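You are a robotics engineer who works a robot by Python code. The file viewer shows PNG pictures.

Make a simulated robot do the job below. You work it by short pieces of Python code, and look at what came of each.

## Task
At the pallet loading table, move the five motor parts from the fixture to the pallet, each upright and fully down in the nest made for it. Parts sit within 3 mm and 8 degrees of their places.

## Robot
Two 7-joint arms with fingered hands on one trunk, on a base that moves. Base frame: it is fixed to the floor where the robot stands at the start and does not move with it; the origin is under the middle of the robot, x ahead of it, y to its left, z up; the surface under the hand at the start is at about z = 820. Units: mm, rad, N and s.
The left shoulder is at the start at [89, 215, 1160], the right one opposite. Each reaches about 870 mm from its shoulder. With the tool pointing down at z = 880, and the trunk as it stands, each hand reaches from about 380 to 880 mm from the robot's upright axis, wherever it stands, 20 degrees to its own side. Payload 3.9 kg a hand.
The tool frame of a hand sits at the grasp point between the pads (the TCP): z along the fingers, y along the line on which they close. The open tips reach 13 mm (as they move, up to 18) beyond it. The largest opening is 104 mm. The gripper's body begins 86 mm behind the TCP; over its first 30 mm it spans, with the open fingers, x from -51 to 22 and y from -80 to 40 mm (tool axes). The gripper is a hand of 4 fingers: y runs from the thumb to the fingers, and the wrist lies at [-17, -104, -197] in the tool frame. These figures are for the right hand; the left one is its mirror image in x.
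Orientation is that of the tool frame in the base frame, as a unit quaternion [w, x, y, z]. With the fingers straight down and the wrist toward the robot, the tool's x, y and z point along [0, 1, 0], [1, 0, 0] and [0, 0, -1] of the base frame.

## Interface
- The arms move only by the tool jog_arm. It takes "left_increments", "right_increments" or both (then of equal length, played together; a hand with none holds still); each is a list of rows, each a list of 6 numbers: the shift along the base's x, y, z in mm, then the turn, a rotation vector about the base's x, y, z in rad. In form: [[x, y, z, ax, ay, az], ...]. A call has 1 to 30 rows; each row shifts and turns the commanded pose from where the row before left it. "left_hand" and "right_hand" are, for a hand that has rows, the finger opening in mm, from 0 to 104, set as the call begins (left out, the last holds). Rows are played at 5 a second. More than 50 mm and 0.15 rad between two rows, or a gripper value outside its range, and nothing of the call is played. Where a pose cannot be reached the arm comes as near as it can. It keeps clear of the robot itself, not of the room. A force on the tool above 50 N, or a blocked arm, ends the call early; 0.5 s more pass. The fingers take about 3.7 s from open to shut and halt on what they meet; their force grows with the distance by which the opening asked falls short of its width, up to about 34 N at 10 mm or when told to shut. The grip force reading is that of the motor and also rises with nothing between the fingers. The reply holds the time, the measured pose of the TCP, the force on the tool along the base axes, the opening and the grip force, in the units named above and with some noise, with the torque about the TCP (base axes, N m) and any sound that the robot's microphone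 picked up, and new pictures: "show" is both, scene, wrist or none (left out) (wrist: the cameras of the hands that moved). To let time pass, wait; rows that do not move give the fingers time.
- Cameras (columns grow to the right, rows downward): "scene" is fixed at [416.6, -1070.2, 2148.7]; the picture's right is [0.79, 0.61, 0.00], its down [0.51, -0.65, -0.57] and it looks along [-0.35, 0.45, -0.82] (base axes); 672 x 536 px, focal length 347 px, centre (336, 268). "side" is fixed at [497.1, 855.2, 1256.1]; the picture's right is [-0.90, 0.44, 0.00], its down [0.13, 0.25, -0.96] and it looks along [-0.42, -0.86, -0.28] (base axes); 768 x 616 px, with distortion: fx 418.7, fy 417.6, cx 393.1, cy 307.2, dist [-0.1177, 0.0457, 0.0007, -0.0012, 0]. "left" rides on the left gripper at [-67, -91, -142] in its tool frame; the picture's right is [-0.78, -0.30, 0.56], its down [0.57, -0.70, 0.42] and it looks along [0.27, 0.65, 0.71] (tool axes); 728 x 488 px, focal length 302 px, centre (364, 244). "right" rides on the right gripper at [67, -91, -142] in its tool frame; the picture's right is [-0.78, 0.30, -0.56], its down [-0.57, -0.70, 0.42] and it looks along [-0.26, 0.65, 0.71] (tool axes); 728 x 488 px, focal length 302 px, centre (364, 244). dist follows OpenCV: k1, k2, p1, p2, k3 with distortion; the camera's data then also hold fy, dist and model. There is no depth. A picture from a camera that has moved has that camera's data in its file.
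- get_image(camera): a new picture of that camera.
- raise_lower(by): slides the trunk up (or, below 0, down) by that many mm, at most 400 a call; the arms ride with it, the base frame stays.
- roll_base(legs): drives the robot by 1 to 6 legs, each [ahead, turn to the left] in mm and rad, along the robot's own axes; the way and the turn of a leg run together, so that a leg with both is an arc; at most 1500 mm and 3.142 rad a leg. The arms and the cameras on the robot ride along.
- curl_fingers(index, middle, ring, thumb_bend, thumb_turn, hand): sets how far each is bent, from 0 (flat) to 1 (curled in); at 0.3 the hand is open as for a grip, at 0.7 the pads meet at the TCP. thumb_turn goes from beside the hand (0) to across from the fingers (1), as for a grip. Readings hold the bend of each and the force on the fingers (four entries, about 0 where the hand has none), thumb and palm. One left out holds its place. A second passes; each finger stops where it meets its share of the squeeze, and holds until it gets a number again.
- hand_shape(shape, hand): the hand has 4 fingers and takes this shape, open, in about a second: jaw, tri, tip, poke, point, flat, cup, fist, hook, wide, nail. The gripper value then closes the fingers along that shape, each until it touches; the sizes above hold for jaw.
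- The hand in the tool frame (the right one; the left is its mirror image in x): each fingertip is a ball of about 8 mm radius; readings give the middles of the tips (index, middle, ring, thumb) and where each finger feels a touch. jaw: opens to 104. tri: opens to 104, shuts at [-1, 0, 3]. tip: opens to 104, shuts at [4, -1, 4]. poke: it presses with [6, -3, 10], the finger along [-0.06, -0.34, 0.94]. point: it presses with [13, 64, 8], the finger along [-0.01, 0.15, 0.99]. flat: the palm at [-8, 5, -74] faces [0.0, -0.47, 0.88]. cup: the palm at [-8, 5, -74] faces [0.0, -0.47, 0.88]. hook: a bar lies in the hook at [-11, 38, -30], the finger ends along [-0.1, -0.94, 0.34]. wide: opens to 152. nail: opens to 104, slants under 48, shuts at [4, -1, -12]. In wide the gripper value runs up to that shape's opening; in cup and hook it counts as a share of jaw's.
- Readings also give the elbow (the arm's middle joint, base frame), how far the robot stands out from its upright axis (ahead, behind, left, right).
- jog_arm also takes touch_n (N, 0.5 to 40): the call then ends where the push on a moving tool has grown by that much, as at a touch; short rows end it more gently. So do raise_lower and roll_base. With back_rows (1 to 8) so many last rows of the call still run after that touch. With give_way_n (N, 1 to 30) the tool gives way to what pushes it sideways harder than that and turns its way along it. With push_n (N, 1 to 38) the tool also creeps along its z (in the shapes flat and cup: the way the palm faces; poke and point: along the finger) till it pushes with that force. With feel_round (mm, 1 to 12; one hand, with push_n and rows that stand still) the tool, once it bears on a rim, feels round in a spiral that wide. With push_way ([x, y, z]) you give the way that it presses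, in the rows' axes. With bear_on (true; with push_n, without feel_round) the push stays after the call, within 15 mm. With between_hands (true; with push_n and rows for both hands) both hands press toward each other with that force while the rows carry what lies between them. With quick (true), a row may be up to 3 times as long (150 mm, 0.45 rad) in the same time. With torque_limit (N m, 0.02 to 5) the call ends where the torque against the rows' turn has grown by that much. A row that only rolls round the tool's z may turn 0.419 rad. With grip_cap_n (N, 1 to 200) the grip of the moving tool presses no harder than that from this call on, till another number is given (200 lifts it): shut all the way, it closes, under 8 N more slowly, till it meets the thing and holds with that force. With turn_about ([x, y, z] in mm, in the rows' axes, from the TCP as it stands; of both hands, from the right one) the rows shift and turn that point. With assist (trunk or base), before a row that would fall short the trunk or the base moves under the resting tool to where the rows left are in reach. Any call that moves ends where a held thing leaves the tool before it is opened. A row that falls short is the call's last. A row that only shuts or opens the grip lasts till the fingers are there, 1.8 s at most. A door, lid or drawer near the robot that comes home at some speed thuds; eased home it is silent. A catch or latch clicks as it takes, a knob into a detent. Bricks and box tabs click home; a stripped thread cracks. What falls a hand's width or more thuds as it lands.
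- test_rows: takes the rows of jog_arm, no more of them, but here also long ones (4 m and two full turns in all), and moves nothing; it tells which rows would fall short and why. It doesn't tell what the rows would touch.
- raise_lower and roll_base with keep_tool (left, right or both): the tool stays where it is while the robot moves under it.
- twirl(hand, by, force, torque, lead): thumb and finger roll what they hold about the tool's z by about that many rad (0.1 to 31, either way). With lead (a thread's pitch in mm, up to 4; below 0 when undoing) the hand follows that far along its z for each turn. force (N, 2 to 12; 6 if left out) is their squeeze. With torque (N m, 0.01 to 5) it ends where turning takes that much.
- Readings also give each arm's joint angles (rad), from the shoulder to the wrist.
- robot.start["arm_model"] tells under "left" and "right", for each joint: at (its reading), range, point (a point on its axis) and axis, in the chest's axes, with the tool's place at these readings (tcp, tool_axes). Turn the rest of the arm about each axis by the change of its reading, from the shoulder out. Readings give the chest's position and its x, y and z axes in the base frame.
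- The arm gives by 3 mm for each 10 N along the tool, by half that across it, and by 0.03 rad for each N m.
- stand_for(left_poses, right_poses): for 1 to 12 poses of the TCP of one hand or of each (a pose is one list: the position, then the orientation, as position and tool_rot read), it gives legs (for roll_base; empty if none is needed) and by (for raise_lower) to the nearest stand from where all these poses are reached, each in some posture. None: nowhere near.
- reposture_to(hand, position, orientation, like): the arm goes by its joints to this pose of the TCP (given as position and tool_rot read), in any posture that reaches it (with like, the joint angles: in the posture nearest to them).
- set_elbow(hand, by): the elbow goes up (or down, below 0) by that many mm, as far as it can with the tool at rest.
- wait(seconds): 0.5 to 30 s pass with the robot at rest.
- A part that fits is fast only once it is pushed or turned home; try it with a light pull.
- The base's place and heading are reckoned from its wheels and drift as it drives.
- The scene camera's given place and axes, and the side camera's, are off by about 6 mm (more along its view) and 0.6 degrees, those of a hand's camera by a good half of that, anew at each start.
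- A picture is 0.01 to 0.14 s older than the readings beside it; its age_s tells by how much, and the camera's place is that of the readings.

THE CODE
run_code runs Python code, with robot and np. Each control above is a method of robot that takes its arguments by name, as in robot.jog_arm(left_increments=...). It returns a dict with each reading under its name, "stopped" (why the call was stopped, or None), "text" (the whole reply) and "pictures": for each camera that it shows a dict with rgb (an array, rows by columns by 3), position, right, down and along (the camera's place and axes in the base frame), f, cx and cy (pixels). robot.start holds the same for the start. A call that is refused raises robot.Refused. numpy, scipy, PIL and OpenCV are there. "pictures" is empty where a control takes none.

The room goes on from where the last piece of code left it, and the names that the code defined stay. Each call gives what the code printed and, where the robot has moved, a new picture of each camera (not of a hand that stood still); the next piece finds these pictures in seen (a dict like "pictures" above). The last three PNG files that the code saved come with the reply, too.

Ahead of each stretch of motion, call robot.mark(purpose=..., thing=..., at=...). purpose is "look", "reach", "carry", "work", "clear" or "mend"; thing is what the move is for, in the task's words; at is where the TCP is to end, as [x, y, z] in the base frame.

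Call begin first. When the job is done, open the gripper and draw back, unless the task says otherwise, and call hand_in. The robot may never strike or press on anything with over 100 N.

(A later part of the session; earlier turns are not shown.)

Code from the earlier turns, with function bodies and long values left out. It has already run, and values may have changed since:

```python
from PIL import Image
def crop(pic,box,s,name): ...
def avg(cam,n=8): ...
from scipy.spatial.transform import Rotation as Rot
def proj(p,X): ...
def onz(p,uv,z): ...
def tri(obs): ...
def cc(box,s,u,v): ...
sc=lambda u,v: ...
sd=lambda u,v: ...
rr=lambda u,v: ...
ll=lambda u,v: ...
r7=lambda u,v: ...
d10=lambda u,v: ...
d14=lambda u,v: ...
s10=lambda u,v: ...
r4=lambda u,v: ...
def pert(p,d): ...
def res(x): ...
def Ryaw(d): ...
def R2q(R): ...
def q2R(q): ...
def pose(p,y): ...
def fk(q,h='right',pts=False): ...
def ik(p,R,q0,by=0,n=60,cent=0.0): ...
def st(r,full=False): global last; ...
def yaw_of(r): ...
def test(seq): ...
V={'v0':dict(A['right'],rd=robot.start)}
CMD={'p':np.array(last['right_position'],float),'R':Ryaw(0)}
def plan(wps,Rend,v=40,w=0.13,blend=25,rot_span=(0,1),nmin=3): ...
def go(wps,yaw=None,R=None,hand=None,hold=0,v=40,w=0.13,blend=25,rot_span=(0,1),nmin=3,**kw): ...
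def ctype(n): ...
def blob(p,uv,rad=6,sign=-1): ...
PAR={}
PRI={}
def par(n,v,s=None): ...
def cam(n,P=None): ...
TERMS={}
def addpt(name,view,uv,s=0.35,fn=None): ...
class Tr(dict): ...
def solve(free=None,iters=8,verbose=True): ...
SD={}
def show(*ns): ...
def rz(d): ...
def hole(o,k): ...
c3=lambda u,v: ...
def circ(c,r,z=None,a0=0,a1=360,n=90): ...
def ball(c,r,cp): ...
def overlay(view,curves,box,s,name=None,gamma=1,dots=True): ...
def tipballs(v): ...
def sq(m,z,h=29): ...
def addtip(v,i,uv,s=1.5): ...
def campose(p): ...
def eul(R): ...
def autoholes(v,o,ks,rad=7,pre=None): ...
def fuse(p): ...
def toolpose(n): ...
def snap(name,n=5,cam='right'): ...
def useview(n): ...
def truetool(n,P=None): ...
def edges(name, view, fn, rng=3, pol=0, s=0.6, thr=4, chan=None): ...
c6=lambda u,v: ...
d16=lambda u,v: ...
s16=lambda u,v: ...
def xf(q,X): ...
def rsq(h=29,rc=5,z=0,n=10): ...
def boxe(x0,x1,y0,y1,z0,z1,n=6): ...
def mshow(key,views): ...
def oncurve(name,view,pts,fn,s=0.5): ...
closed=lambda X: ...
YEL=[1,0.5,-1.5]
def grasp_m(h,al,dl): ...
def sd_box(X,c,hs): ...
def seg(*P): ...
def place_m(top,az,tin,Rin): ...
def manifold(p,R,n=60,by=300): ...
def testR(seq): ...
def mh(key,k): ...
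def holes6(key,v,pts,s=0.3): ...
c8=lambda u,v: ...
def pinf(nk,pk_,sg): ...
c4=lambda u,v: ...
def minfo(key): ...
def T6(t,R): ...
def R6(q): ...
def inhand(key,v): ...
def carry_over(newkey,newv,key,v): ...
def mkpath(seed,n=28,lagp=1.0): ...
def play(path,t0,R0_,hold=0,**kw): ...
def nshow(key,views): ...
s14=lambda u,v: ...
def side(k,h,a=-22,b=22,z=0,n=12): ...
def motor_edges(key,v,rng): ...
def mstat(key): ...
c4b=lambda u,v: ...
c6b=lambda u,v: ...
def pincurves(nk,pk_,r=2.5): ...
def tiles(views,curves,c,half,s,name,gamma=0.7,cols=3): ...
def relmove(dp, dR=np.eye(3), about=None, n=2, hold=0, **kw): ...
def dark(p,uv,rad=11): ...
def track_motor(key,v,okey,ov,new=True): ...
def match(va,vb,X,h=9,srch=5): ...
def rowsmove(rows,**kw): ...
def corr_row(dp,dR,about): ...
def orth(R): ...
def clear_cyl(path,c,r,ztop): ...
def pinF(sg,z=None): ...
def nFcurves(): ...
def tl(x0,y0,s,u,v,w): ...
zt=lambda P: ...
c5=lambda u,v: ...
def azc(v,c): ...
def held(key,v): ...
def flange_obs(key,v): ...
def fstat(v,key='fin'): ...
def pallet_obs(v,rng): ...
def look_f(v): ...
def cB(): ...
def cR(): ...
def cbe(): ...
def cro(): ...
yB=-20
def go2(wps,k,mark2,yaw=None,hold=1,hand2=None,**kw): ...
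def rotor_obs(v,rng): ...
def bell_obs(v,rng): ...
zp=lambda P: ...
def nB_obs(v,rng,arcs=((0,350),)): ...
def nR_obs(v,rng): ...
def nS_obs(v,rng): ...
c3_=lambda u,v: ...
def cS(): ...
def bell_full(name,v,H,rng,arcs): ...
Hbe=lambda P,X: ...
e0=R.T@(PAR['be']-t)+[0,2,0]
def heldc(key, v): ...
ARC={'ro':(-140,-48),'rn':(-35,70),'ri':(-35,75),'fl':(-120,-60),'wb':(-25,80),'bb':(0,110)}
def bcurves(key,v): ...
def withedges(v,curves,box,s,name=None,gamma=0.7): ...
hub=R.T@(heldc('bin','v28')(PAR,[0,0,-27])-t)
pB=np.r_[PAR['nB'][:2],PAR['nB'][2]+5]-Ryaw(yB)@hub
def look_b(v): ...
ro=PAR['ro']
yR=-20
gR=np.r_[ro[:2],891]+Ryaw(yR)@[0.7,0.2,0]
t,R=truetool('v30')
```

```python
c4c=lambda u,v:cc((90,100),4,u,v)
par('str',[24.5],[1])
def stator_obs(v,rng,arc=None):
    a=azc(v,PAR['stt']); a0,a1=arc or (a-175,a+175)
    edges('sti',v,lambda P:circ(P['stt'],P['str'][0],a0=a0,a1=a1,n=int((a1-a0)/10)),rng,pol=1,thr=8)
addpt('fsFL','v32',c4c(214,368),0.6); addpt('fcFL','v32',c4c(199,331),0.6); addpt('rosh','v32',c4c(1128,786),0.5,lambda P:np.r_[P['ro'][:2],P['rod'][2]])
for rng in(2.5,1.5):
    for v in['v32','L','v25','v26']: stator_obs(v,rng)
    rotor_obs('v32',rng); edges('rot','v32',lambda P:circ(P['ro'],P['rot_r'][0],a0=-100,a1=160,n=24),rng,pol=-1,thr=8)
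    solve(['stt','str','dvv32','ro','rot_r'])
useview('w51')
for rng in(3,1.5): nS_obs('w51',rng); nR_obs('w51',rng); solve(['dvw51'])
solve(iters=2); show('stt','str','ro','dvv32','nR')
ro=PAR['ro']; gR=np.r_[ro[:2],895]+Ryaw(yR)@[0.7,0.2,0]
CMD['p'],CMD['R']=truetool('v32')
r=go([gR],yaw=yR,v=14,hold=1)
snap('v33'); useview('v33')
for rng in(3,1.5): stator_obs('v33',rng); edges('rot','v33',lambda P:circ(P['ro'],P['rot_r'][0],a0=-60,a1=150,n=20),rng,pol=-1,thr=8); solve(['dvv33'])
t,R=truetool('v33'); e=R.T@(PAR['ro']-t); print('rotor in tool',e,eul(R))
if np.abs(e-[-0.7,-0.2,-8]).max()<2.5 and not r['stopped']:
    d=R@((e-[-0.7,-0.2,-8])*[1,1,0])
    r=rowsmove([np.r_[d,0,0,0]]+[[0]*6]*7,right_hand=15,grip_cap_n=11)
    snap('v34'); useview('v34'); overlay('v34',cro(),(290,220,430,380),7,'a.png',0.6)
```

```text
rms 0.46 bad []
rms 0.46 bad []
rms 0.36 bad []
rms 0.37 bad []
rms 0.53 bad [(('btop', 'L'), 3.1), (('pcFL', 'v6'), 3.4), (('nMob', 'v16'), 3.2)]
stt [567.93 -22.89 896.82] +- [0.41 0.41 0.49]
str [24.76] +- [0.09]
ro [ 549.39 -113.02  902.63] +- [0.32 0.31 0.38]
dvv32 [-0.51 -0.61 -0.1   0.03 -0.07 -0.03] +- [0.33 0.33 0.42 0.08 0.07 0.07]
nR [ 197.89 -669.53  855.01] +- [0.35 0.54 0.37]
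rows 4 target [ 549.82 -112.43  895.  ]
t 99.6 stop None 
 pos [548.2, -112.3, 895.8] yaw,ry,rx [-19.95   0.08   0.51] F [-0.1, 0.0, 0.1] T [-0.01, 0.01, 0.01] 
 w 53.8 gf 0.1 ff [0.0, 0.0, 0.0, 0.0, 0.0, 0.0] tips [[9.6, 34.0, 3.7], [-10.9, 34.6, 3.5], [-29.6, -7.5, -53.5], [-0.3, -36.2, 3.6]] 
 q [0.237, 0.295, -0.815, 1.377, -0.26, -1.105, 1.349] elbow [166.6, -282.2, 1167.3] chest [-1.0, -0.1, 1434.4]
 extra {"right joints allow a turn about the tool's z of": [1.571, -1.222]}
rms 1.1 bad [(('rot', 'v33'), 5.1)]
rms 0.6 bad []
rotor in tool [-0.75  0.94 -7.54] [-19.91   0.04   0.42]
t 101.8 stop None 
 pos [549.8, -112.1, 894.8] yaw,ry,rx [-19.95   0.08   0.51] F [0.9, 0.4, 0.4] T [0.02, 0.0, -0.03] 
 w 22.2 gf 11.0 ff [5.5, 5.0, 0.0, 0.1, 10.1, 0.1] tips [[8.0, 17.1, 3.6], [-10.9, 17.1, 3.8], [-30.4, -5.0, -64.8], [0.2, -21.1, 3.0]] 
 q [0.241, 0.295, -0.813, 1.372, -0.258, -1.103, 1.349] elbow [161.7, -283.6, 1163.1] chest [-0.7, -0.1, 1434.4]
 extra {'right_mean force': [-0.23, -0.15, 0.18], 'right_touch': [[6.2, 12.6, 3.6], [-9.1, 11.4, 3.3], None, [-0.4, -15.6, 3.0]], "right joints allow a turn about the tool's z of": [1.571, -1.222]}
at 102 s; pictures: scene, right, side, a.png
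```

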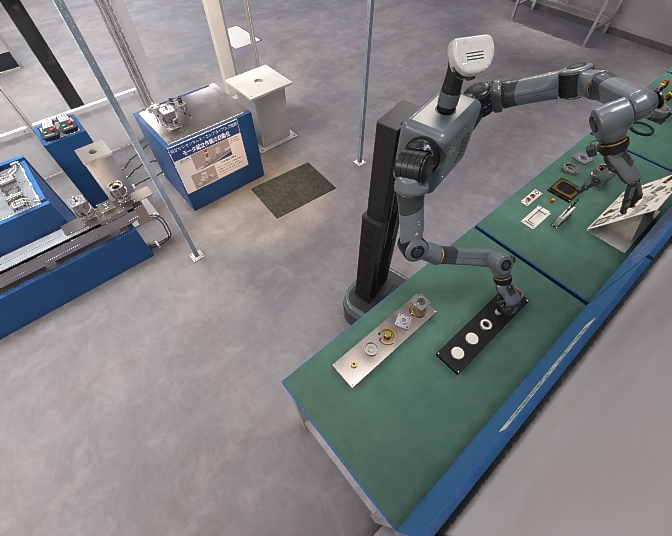

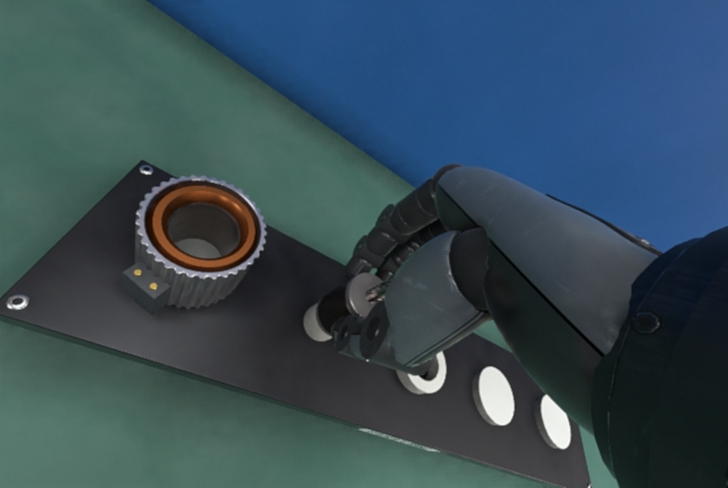

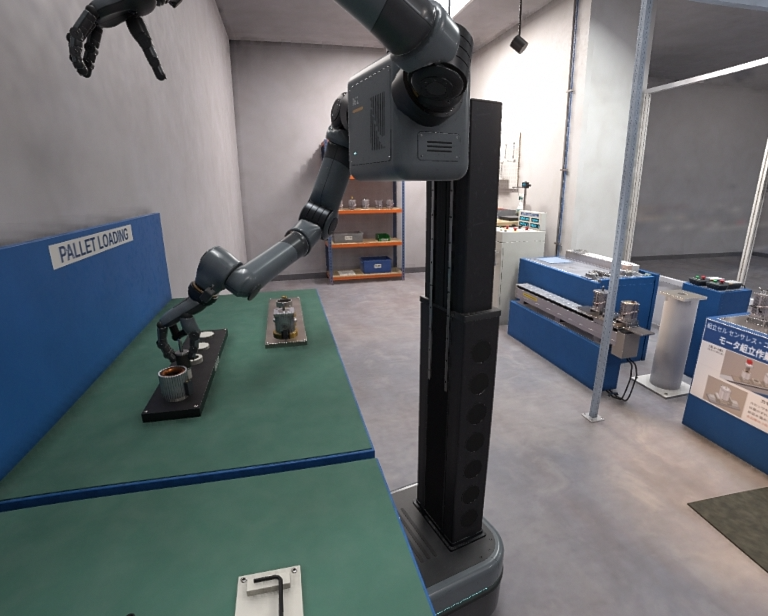

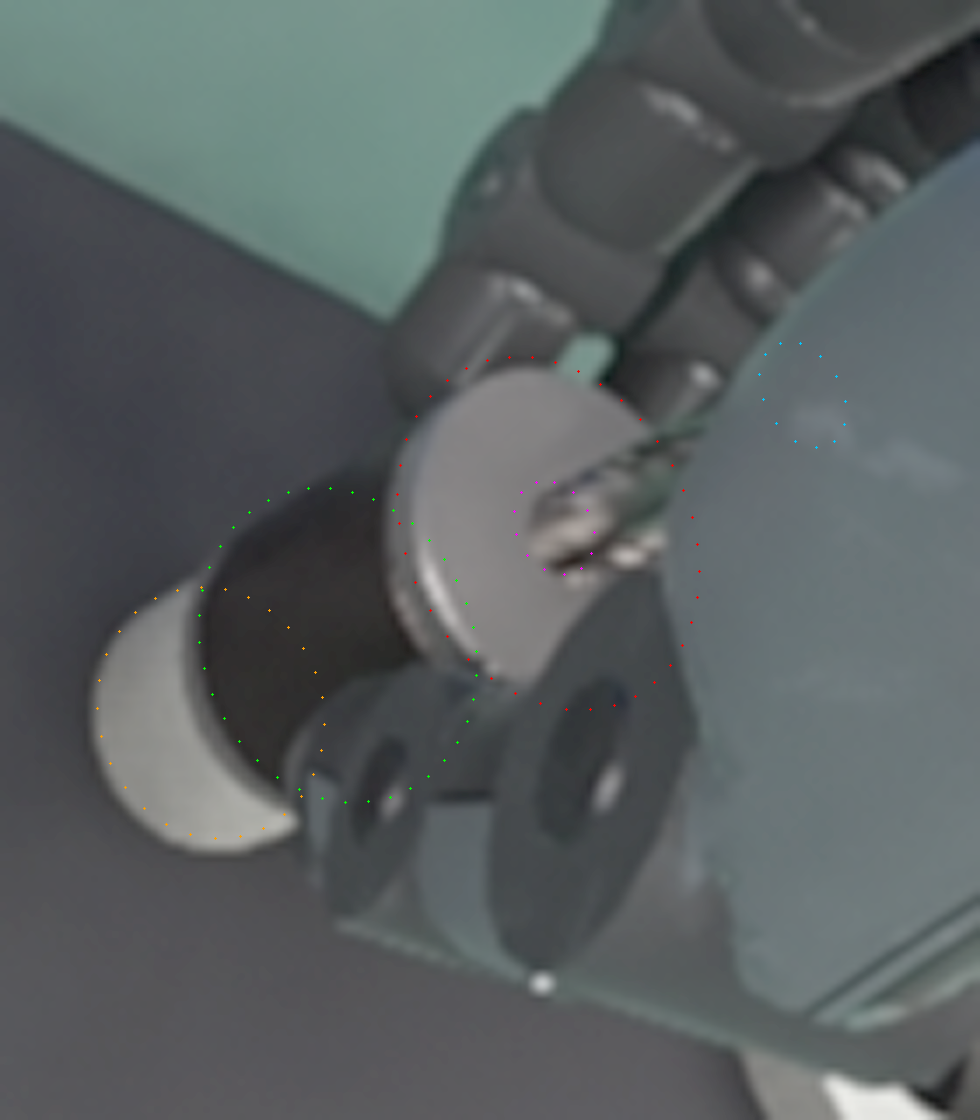

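```python
for rng in(2,1.5): stator_obs('v34',rng); solve(['dvv34'])
robot.mark(purpose='carry',thing='rotor',at=[198,-670,887])
t,R=truetool('v34'); CMD['p']=t.copy(); CMD['R']=R
r=go([t+[0,0,36]],v=12)
snap('v35'); useview('v35'); V['D35'],_=avg('side',5)
u=proj(cam('D35'),truetool('v35')[0]).astype(int); crop(V['D35'],(u[0]-25,u[1]-25,u[0]+25,u[1]+35),14,'b.png')
if not r['stopped'] and r['right_finger forces'][4]>7:
    r=go([t+[-10,-20,44],(350,-620,932),(245,-678,922)],yaw=yR,v=36,blend=40,hold=1)
    snap('v36'); useview('v36'); V['D36'],_=avg('side',5)
    overlay('v36',cR(),(250,230,430,430),6,'a.png',0.6)
    u=proj(cam('D36'),truetool('v36')[0]).astype(int); crop(V['D36'],(u[0]-25,u[1]-25,u[0]+25,u[1]+35),14,'c.png')
```

```text
rms 0.46 bad []
rms 0.5 bad []
rows 4 target [ 550.34 -112.36  930.57]
t 103.0 stop None 
 pos [550.8, -113.0, 932.6] yaw,ry,rx [-19.95   0.08   0.51] F [-0.3, -0.3, -1.3] T [0.01, 0.0, -0.01] 
 w 21.8 gf 11.2 ff [5.5, 4.8, 0.0, 0.1, 10.0, 0.0] tips [[8.0, 17.1, 3.6], [-10.9, 17.1, 3.8], [-30.4, -5.0, -64.8], [0.3, -21.5, 2.0]] 
 q [0.237, 0.328, -0.792, 1.511, -0.22, -1.206, 1.295] elbow [160.7, -293.3, 1167.3] chest [0.3, -0.4, 1432.7]
 extra {'right_touch': [[5.9, 11.3, 4.5], [-9.0, 12.0, 3.7], None, [0.1, -14.9, 3.5]], "right joints allow a turn about the tool's z of": [1.92, -2.793]}
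rows 24 target (245, -678, 922)
t 108.0 stop None 
 pos [245.2, -678.4, 926.3] yaw,ry,rx [-19.95  -0.07  -0.09] F [-0.7, -0.3, -2.1] T [0.0, 0.02, -0.04] 
 w 22.2 gf 10.9 ff [5.2, 4.7, 0.0, 0.0, 9.7, 0.0] tips [[8.0, 17.1, 3.6], [-10.9, 17.1, 3.8], [-29.5, -4.6, -63.9], [0.0, -21.0, 2.9]] 
 q [-0.747, 1.295, -0.264, 1.381, 0.504, 0.117, 0.965] elbow [-32.2, -488.3, 1373.9] chest [-0.8, -0.6, 1434.0]
 extra {'right_touch': [[6.3, 12.7, 4.5], [-9.0, 12.5, 3.5], None, [-0.3, -15.0, 3.0]], "right joints allow a turn about the tool's z of": [3.142, -1.047]}
at 108 s; pictures: scene, right, side, b.png, a.png, c.png
```

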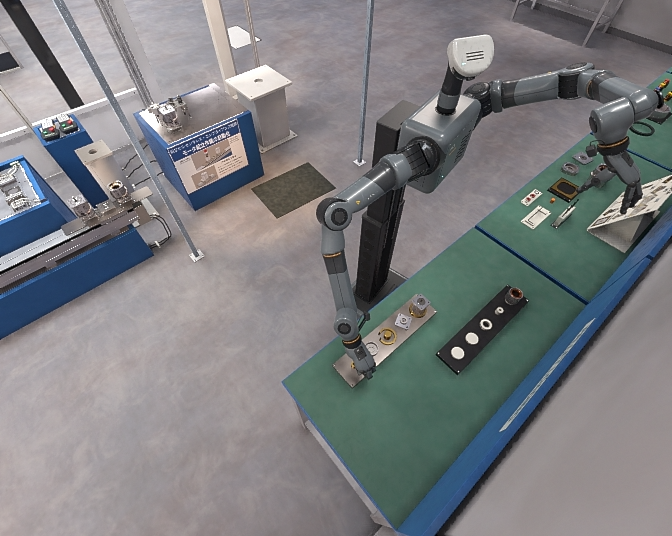

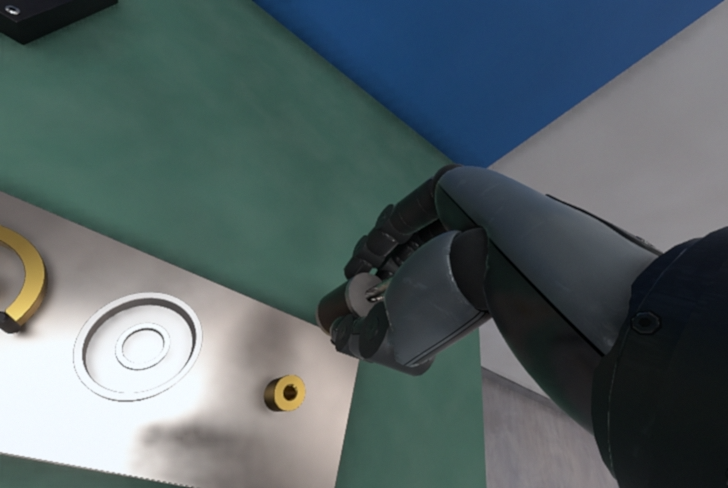

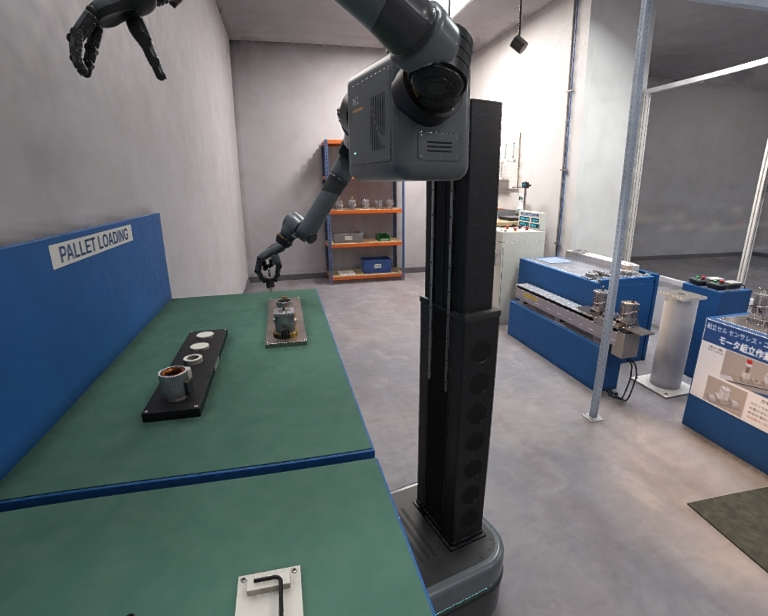

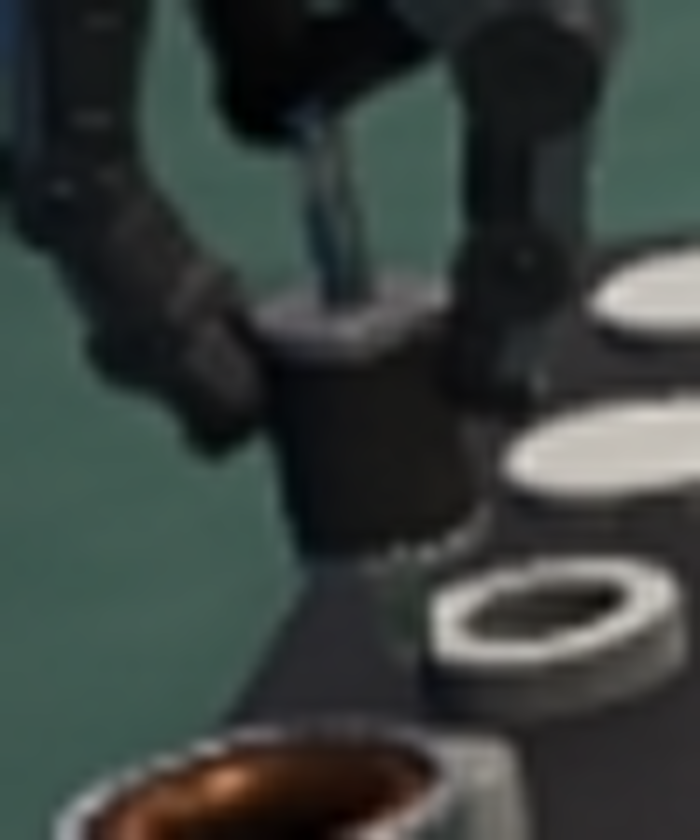

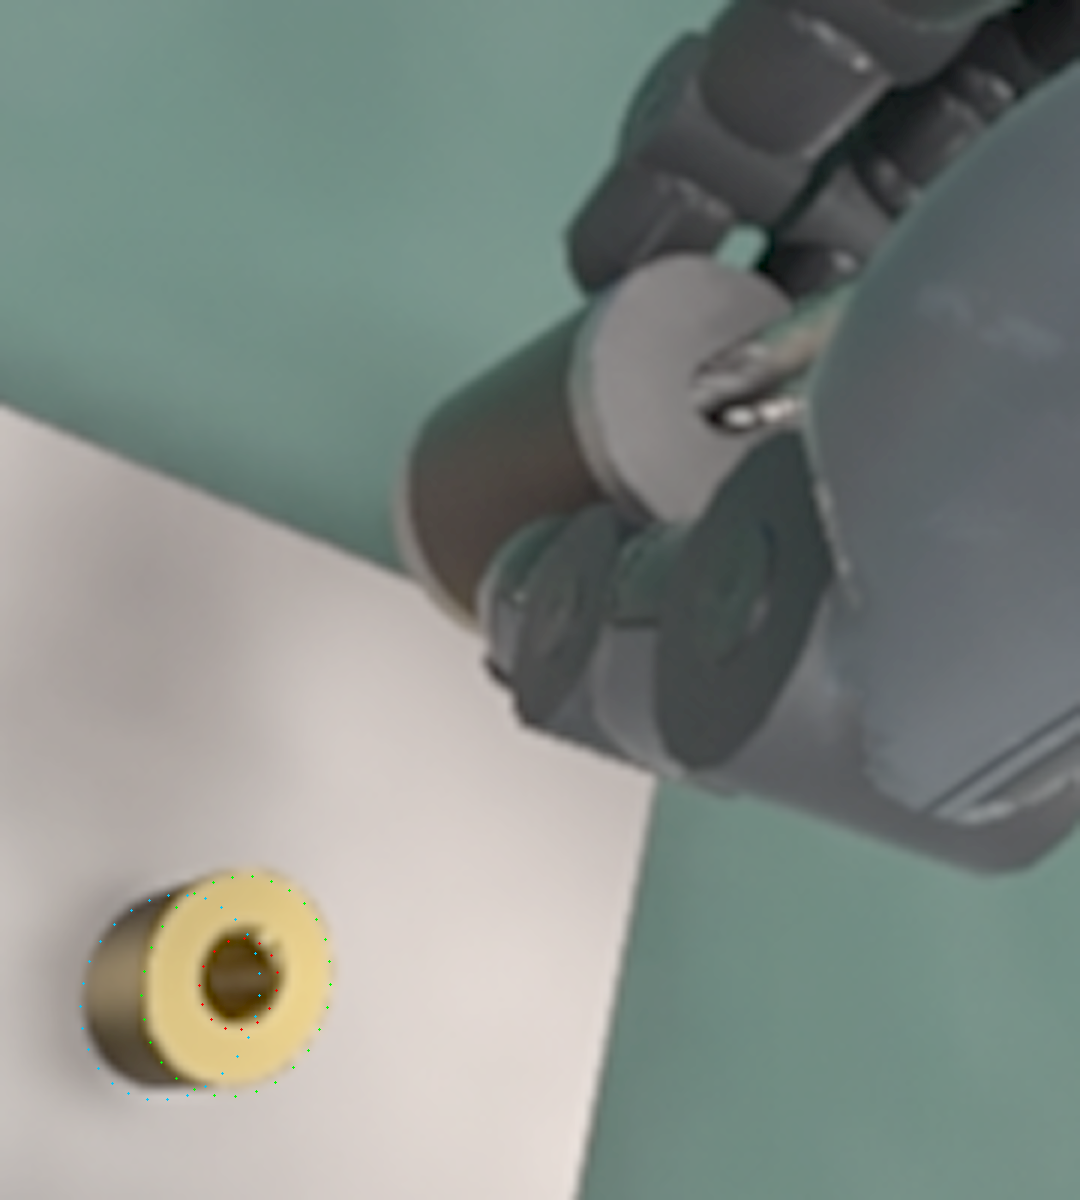

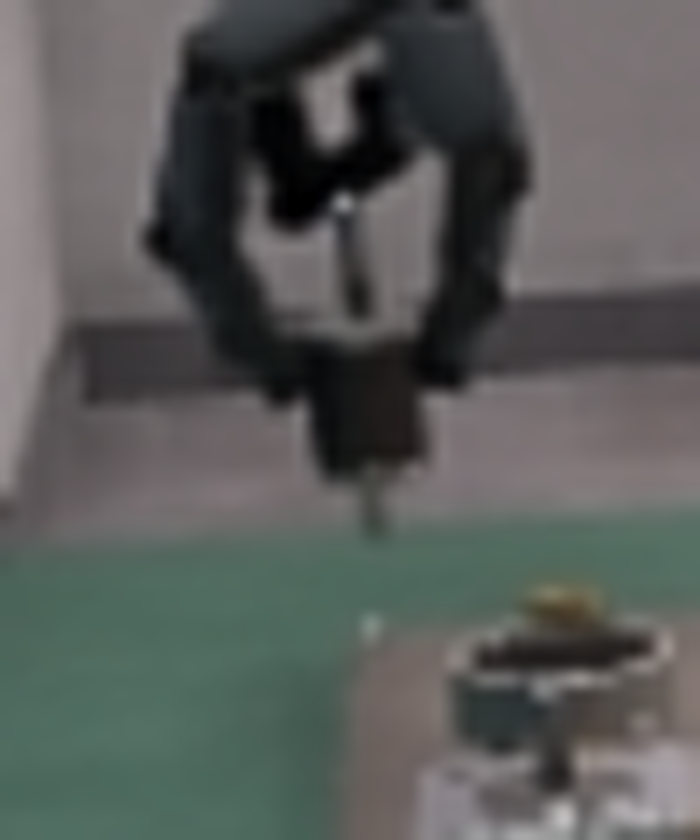

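```python
par('beN',[216.9,-579.7,864]); par('rdim',[15,-3,-37,-40],[0.3,1,1.5,1.5])
HbN=lambda P,X:np.asarray(X)+P['beN']
def beN_obs(v,rng):
    a=azc(v,PAR['beN'])
    edges('bNi',v,lambda P:circ(P['beN'],P['bdim'][0],a1=350,n=30),rng,pol=1,thr=6)
    edges('bNo',v,lambda P:circ(P['beN'],P['ber'][0]-0.3,a1=350,n=30),rng,pol=-1,thr=6)
for rng in(3,2,1.5):
    nR_obs('v36',rng); edges('nRi','v36',lambda P:circ(P['nR'],P['nRd'][0],a1=330,n=12),rng,pol=1)
    edges('nSi','v36',lambda P:circ(P['nS'],P['nSd'][0],a0=260,a1=340,n=10),rng,pol=1,chan=[1,0.7,-0.7],thr=8); edges('nSo','v36',lambda P:circ(P['nS'],P['nSd'][1]-0.1,a0=260,a1=350,n=10),rng,pol=-1,chan=YEL,thr=8)
    if rng<3: beN_obs('v36',rng)
    solve(['dvv36','beN'])
def rotor_full(name,v,H,rng,arcs):
    c=lambda P,r_,z,a:H(P,circ([0,0,z],r_,a0=a[0],a1=a[1],n=max(4,int((a[1]-a[0])/10))))
    if 't' in arcs: edges(name+'t',v,lambda P:c(P,P['rot_r'][0],0,arcs['t']),rng,pol=-1,thr=4)
    if 'c' in arcs: edges(name+'c',v,lambda P:c(P,P['rdim'][0],P['rdim'][1],arcs['c']),min(rng,1.5),pol=-1,thr=3)
    if 'd' in arcs: edges(name+'d',v,lambda P:c(P,P['rdim'][0],P['rdim'][2],arcs['d']),min(rng,1.5),pol=1,thr=2)
    if 's' in arcs:
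        o=H(PAR,[0,0,-20]); Rl=np.array([H(PAR,[1,0,-20])-o,H(PAR,[0,1,-20])-o]); d=Rl@(cam(v)['position']-o)
        for sg in arcs['s']:
            an=np.arctan2(d[1],d[0])+sg*np.arccos(15/np.linalg.norm(d))
            edges(name+'s%d'%sg,v,lambda P,an=an:H(P,np.c_[np.full(10,P['rdim'][0]*np.cos(an)),np.full(10,P['rdim'][0]*np.sin(an)),np.linspace(-15,-36,10)]),rng,pol=0,thr=3)
Hro=lambda P,X:np.asarray(X)+P['ro']
for rng in(2,1.5):
    for v in['v25','v26','v27','v32','v33']:
        a=azc(v,PAR['ro']); rotor_full('roF',v,Hro,rng,{'c':(a-50,a+40),'d':(a-60,a+40),'s':(-1,) if v in('v32','v33') else (-1,1)})
    solve(['rdim'])
solve(iters=2); show('rdim','rot_r','nR','beN','dvv36')
RARC={'t':(-115,75),'c':(10,85),'d':(0,100),'s':(-1,)}
t,R=truetool('v34'); e0=R.T@(PAR['ro']-t); print(e0)
def fit_rotor(key,v,init,sig):
    PAR[key]=np.array(init,float); PRI[key]=(np.array(init,float),np.array(sig))
    for rng in(2.5,1.5,1.5): rotor_full(key,v,heldc(key,v),rng,RARC); solve([key],verbose=False)
    H=heldc(key,v); t,R=truetool(v); print(key,PAR[key][:3],np.degrees(PAR[key][3:]),'tip in tool',R.T@(H(PAR,[0,0,-59])-t),np.degrees(SD[key][3:]))
def rcurves(key,v):
    H=heldc(key,v); d=PAR['rdim']; return [H(PAR,circ([0,0,z],r_,n=36)) for r_,z in[(PAR['rot_r'][0],0),(d[0],d[1]),(d[0],d[2]),(d[0],d[2]-3),(3.5,-59),(3.5,32)]]
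for key,v in(('rin34','v34'),('rin35','v35'),('rin','v36')): fit_rotor(key,v,np.r_[e0,0,0],[2,2,0.2,0.05,0.05])
Image.fromarray(np.hstack([withedges(v,rcurves(k,v),(305,260,395,345),8,gamma=0.55) for k,v in(('rin34','v34'),('rin','v36'))])).save('a.png')
withedges('v36',cR()+cS(),(0,215,320,420),4,'b.png')
u=proj(cam('D36'),truetool('v36')[0]).astype(int); overlay('D36',rcurves('rin','v36'),(u[0]-25,u[1]-25,u[0]+25,u[1]+35),14,'c.png')
```

```text
rms 0.49 bad []
rms 0.71 bad []
rms 0.69 bad []
rms 0.86 bad [(('roFc', 'v27'), 3.3)]
rms 0.86 bad []
rms 0.55 bad [(('btop', 'L'), 3.2), (('pcFL', 'v6'), 3.4), (('nMob', 'v16'), 3.2)]
rdim [ 14.87  -4.38 -38.91 -40.  ] +- [0.05 0.13 0.22 1.5 ]
rot_r [14.69] +- [0.04]
nR [ 198.08 -669.54  854.99] +- [0.33 0.46 0.37]
beN [ 216.85 -579.75  863.09] +- [0.31 0.34 0.59]
dvv36 [ 0.01  0.35 -0.21 -0.05 -0.02 -0.  ] +- [0.39 0.34 0.34 0.07 0.07 0.06]
[-0.86 -0.64 -7.97]
rin34 [-1.55 -0.49 -8.03] [1.29 0.65] tip in tool [-0.89 -1.81 50.95] [0.35 0.3 ]
rin35 [-1.35 -0.27 -8.05] [ 2.68 -0.58] tip in tool [-1.95 -3.03 50.89] [0.39 0.33]
rin [-1.38 -0.08 -7.99] [ 1.36 -0.62] tip in tool [-2.03 -1.48 50.99] [0.39 0.3 ]
at 108 s; pictures: a.png, b.png, c.png
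```

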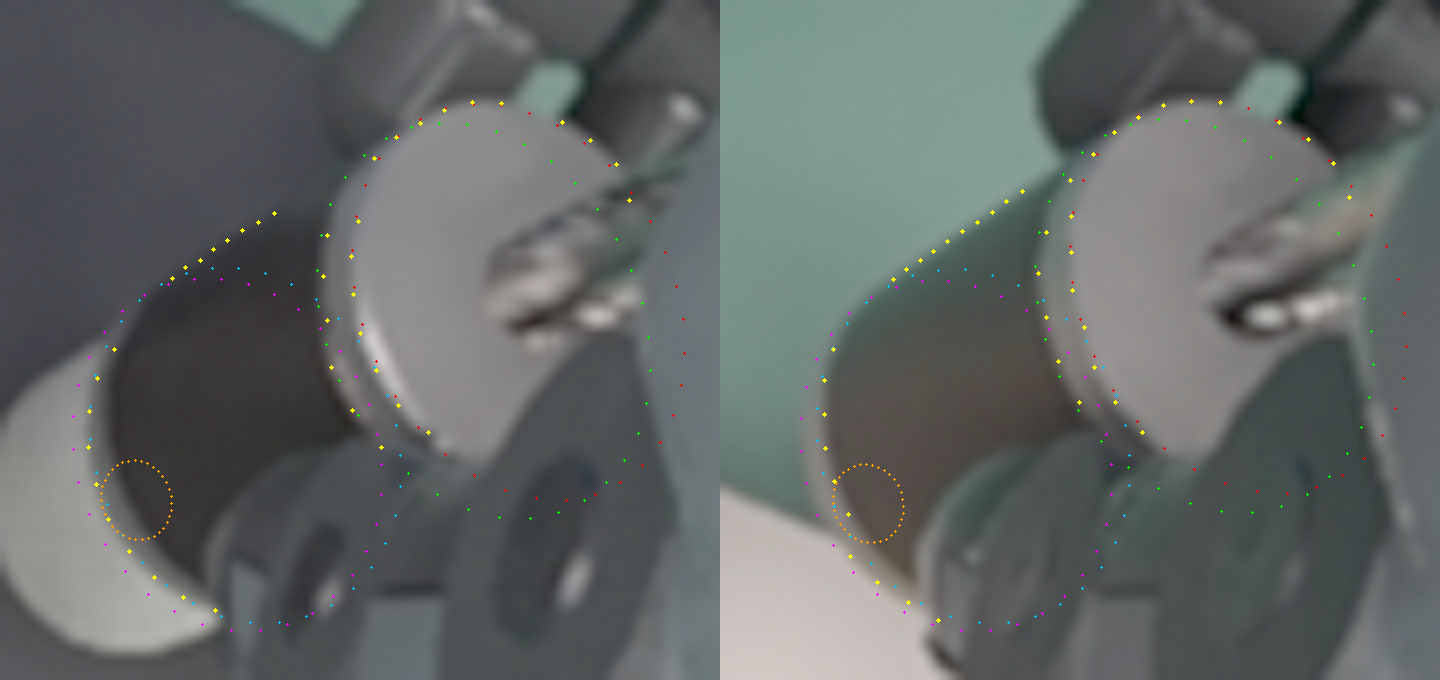

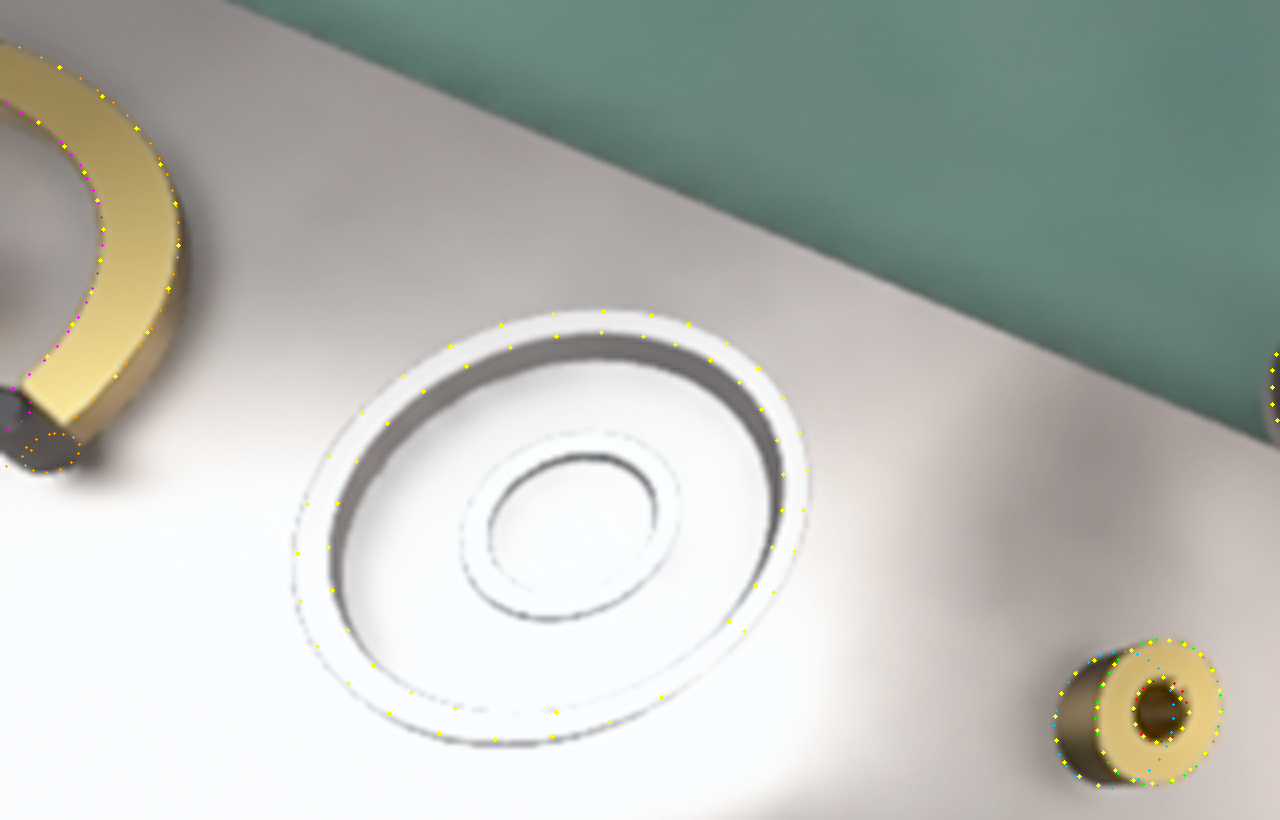

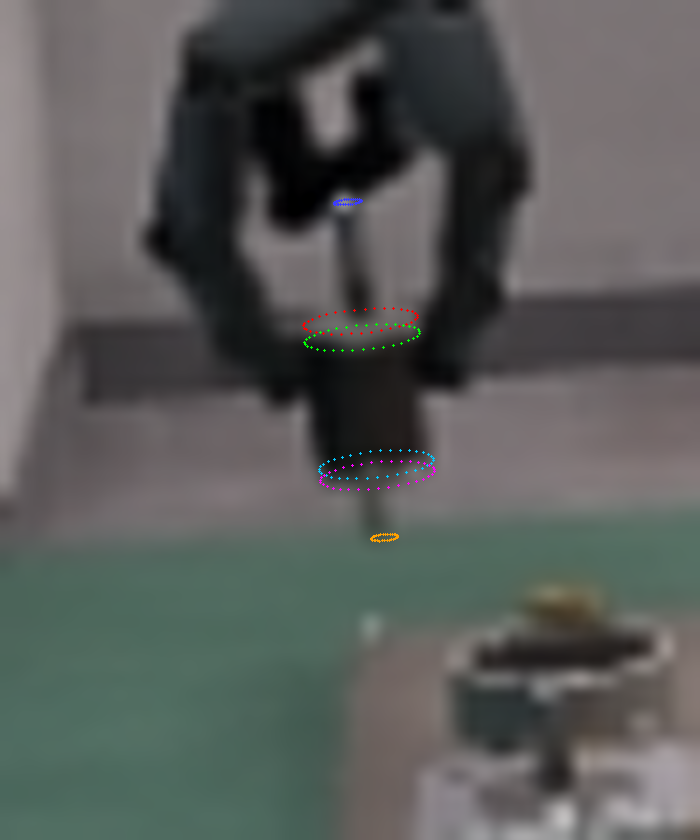

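```python
for k in [k for k in TERMS if k[0] in('roFd','rin34d','rin35d','rind')]: del TERMS[k]
PAR['rdim'][2]=-36; PRI['rdim']=(np.array([15,-4,-36,-39.3]),np.array([.3,1,1,1])); PAR['rdim'][3]=-39.3
def rotor_low(name,v,H,rng,da,ba,chan=None):
    c=lambda P,r_,z,a:H(P,circ([0,0,z],r_,a0=a[0],a1=a[1],n=max(4,int((a[1]-a[0])/8))))
    if da: edges(name+'d',v,lambda P:c(P,P['rdim'][0],P['rdim'][2],da),rng,pol=1,thr=2)
    if ba: edges(name+'b',v,lambda P:c(P,P['rdim'][0],P['rdim'][3],ba),rng,pol=1,thr=2,chan=chan)
for it in range(2):
    for v in['v25','v26','v27','v32','v33']:
        a=azc(v,PAR['ro']); rotor_low('roF',v,Hro,1,None,(a-35,a+40))
    for v in['v17','v18','v19']:
        a=azc(v,PAR['ro']); rotor_low('roF',v,Hro,1.5,(a-10,a+60),(a-10,a+45))
    solve(['rdim'])
show('rdim')
RARC={'t':(-115,75),'c':(10,85),'s':(-1,)}
def fit_rotor(key,v,init,sig,da=None,ba=(25,100),green=False):
    PAR[key]=np.array(init,float); PRI[key]=(np.array(init,float),np.array(sig))
    for rng in(2,1,1):
        rotor_full(key,v,heldc(key,v),max(rng,1.5),RARC); rotor_low(key,v,heldc(key,v),rng,da,ba)
        if green: rotor_low(key+'g',v,heldc(key,v),rng,None,(-20,45),chan=[-1.5,1.5,0])
        solve([key],verbose=False)
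    H=heldc(key,v); t,R=truetool(v); print(key,PAR[key][:3],np.degrees(PAR[key][3:]),'tip in tool',R.T@(H(PAR,[0,0,-59])-t),np.degrees(SD[key][3:]),'tip world',H(PAR,[0,0,-59]),'tilt',np.degrees((H(PAR,[0,0,1])-H(PAR,[0,0,0]))[:2]))
t,R=truetool('v33'); fit_rotor('rin33','v33',np.r_[R.T@(PAR['ro']-t),0,0],[2,2,0.2,0.05,0.05]); print('true',PAR['ro'])
fit_rotor('rin34','v34',np.r_[e0,0,0],[2,2,0.2,0.05,0.05])
fit_rotor('rin','v36',np.r_[-1.4,-0.2,e0[2],0.01,0],[2,2,0.2,0.05,0.05],da=(5,45),ba=(62,100),green=True)
Image.fromarray(np.hstack([withedges(v,rcurves(k,v),(305,260,395,345),8,gamma=0.55) for k,v in(('rin33','v33'),('rin','v36'))])).save('a.png')
```

```text
rms 0.65 bad []
rms 0.69 bad []
rdim [ 14.88  -4.27 -37.11 -40.66] +- [0.03 0.09 0.08 0.08]
rin33 [-0.79  0.86 -7.6 ] [-0.79 -0.54] tip in tool [-1.35  1.67 51.39] [0.32 0.31] tip world [ 549.63 -113.45  843.89] tilt [-0.53  0.35]
true [ 549.16 -113.08  902.87]
rin34 [-1.66 -0.38 -7.99] [0.08 0.22] tip in tool [-1.44 -0.47 51.01] [0.32 0.32] tip world [ 549.13 -113.24  843.88] tilt [ 0.   -0.66]
rin [-1.36 -0.12 -7.96] [ 1.4  -0.22] tip in tool [-1.59 -1.56 51.02] [0.35 0.25] tip world [ 242.32 -679.46  875.55] tilt [ 1.47 -0.14]
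at 108 s; pictures: a.png
```

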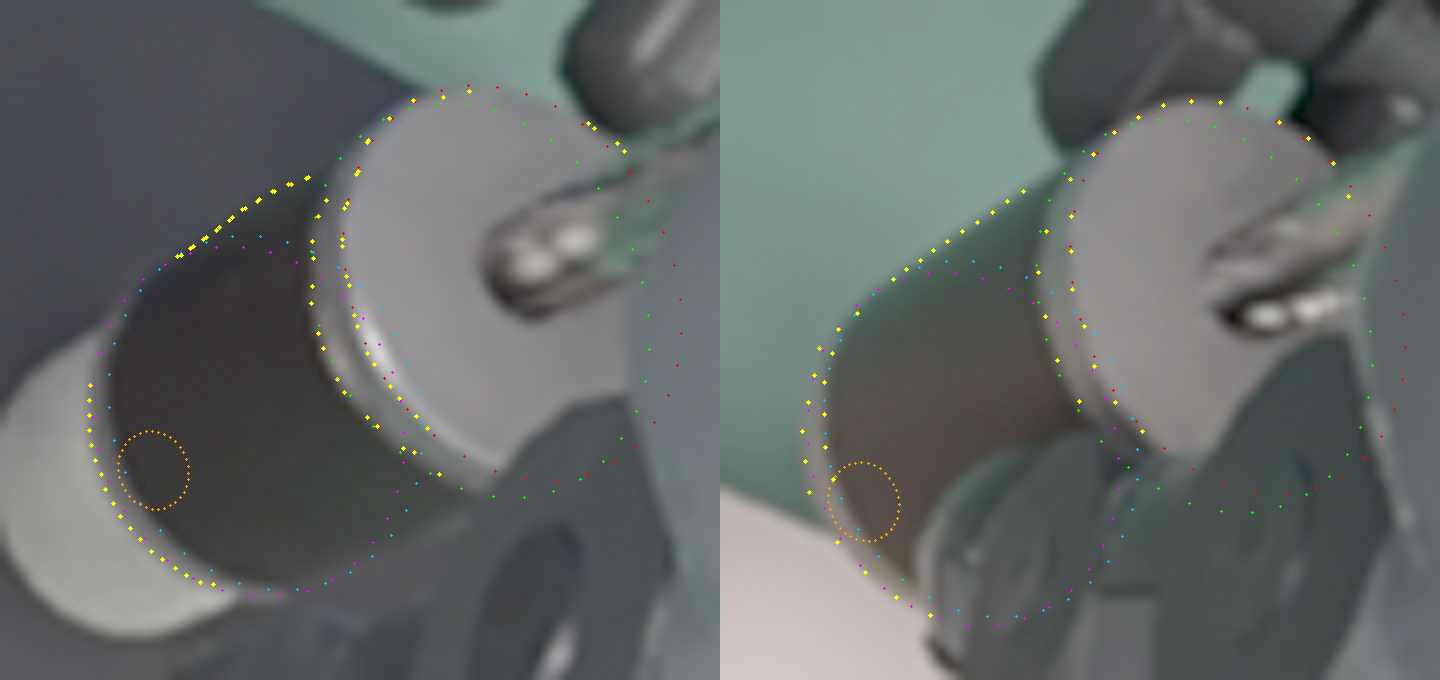

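```python
t,R=truetool('v36'); CMD['p']=t.copy(); CMD['R']=R
Rt=Ryaw(yR)@Rot.from_rotvec([np.radians(1.3),np.radians(-0.1),0]).as_matrix().T
tip=np.array([-1.5,-1.6,52]); pR=np.r_[PAR['nR'][:2],PAR['nR'][2]+5]-Rt@tip
r=go([pR+[6,-1,8],pR],R=Rt,v=16,blend=10,hold=2)
def look_r(v,low=True):
    snap(v); useview(v)
    for rng in(4,2,1.5):
        edges('bNi',v,lambda P:circ(P['beN'],P['bdim'][0],a1=350,n=30),rng,pol=1,thr=6) if rng<3 else None
        edges('bNo',v,lambda P:circ(P['beN'],P['ber'][0]-0.1,a1=350,n=30),rng,pol=-1,thr=6)
        edges('nSi',v,lambda P:circ(P['nS'],P['nSd'][0],a0=260,a1=380,n=14),rng,pol=1,chan=[1,0.7,-0.7],thr=8); edges('nSo',v,lambda P:circ(P['nS'],P['nSd'][1]-0.1,a0=260,a1=380,n=14),rng,pol=-1,chan=YEL,thr=8)
        a=azc(v,PAR['nR']); edges('nRb',v,lambda P,a=a:circ(P['nR'],P['nRd'][1],zp(P),a0=a-80,a1=a+70,n=12),rng,pol=1)
        solve(['dv'+v],verbose=rng<2)
    key='rin'+v; fit_rotor(key,v,PAR['rin'],[1,1,0.2,0.02,0.02],da=(5,95),ba=None)
    c=heldc(key,v)(PAR,[0,0,-60]); show('dv'+v); print('tip',c,'off',c[:2]-PAR['nR'][:2],'body bottom',heldc(key,v)(PAR,[0,0,-41])[2])
    withedges(v,cR()+rcurves(key,v),(285,250,405,370),8,'a.png',0.55); return c
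c=look_r('v37')
```

```text
rows 6 target [ 198.96 -668.36  912.01]
t 109.3 stop None 
 pos [199.6, -667.3, 911.8] yaw,ry,rx [-19.95  -1.34  -0.32] F [0.4, 0.1, -2.9] T [0.04, -0.01, 0.0] 
 w 22.2 gf 10.9 ff [5.2, 4.7, 0.1, 0.1, 9.7, 0.0] tips [[8.0, 17.1, 3.6], [-10.9, 17.1, 3.8], [-29.5, -4.6, -63.9], [0.0, -21.0, 2.9]] 
 q [-0.852, 1.166, -0.164, 1.388, 0.456, 0.162, 0.878] elbow [-68.3, -469.6, 1364.5] chest [-0.7, -0.8, 1434.0]
 extra {'right_mean force': [-0.24, -0.38, -2.32], 'right_touch': [[6.4, 11.7, 2.7], [-9.0, 11.6, 4.6], None, [-0.2, -15.1, 3.7]], "right joints allow a turn about the tool's z of": [3.491, -1.222]}
rms 0.53 bad []
rinv37 [-1.42 -0.14 -7.99] [1.51 0.13] tip in tool [-1.29 -1.69 50.99] [0.36 0.29] tip world [ 197.86 -668.54  860.6 ] tilt [-0.01 -0.37]
dvv37 [-0.12  0.33 -0.22 -0.07  0.05  0.12] +- [0.25 0.27 0.23 0.07 0.06 0.05]
tip [ 197.86 -668.53  859.6 ] off [-0.23  1.01] body bottom 878.6025408725179
at 109 s; pictures: scene, right, side, a.png
```

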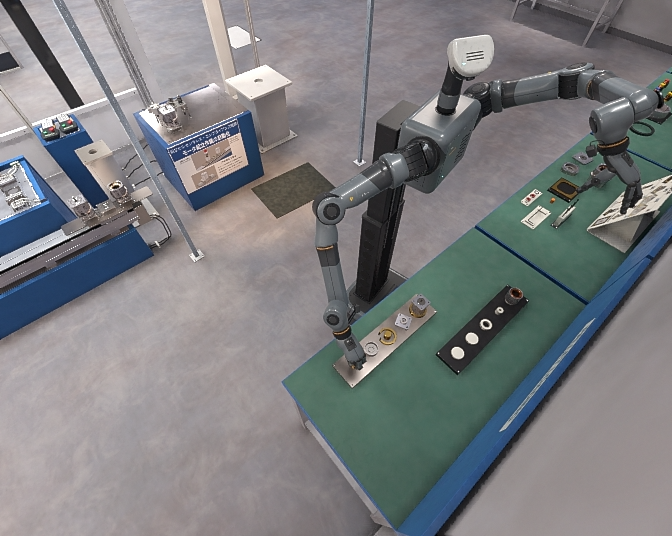

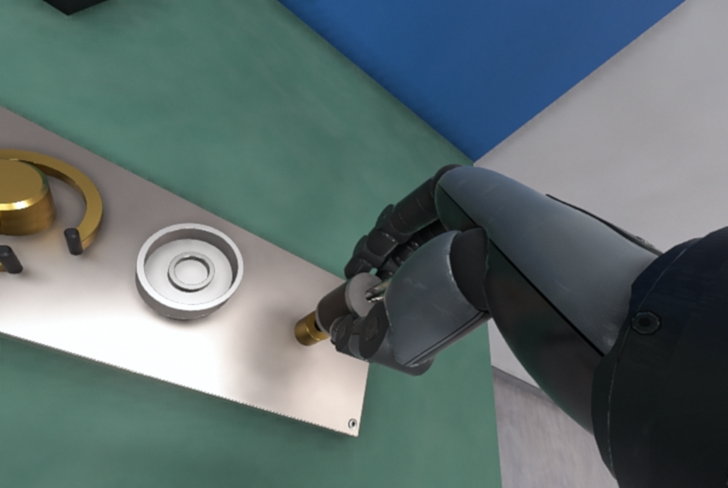

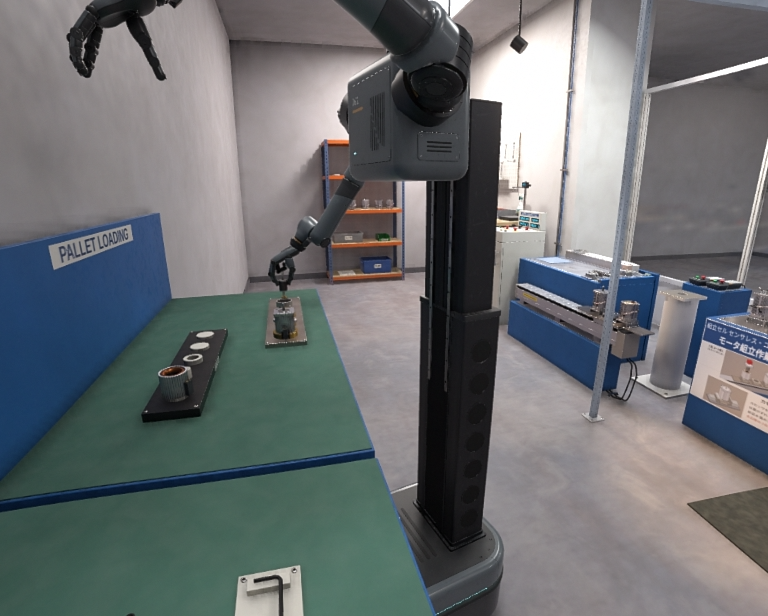

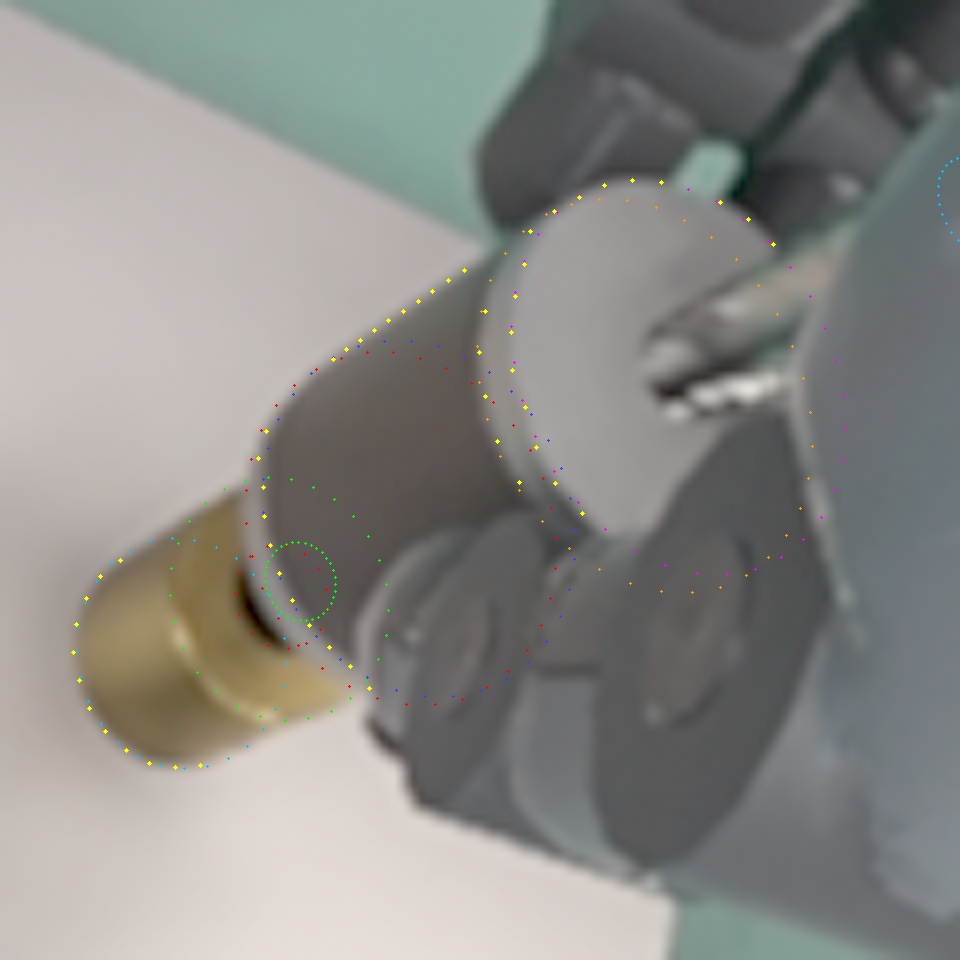

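```python
r=rowsmove([[0.2,-0.7,-0.5,0,0,0],[0.05,-0.25,-1,0,0,0]]+[[0,0,-1.3,0,0,0]]*5+[[0,0,-2.5,0,0,0]]*5+[[0,0,-1.3,0,0,0]]*4+[[0]*6],touch_n=3.5)
c=look_r('v38')
```

```text
t 111.4 stop stopped in row 8 (right hand): the force on the tool changed by as much as was asked; the commanded pose now lies on the row's line, as far along as the tool got 
 pos [198.3, -670.6, 906.4] yaw,ry,rx [-20.05  -1.21  -0.13] F [0.2, -0.4, -1.8] T [0.03, 0.01, 0.02] 
 w 22.0 gf 11.0 ff [4.8, 5.0, 0.0, 0.1, 9.9, 0.0] tips [[8.0, 17.1, 3.6], [-10.9, 17.1, 3.8], [-29.5, -4.6, -63.9], [-0.9, -22.7, 3.1]] 
 q [-0.827, 1.168, -0.19, 1.361, 0.461, 0.173, 0.88] elbow [-63.9, -471.4, 1359.7] chest [-0.9, -0.7, 1433.9]
 extra {'right_touch': [[6.1, 12.1, 3.2], [-8.9, 12.3, 2.7], None, [-1.3, -15.6, 4.0]], "right joints allow a turn about the tool's z of": [3.491, -1.222], 'stopped in row 8 (right hand)': "the force on the tool changed by as much as was asked; the commanded pose now lies on the row's line, as far along as the tool got"}
rms 0.6 bad []
rinv38 [-1.87 -0.3  -7.97] [1.59 0.51] tip in tool [-1.35 -1.93 51.  ] [0.35 0.29] tip world [ 197.62 -670.71  855.79] tilt [-0.   -0.85]
dvv38 [ 0.17 -0.16 -0.71  0.01  0.03  0.1 ] +- [0.24 0.26 0.23 0.07 0.06 0.05]
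tip [ 197.62 -670.7   854.79] off [-0.47 -1.16] body bottom 873.7919372681953
at 111 s; pictures: scene, right, side, a.png
```

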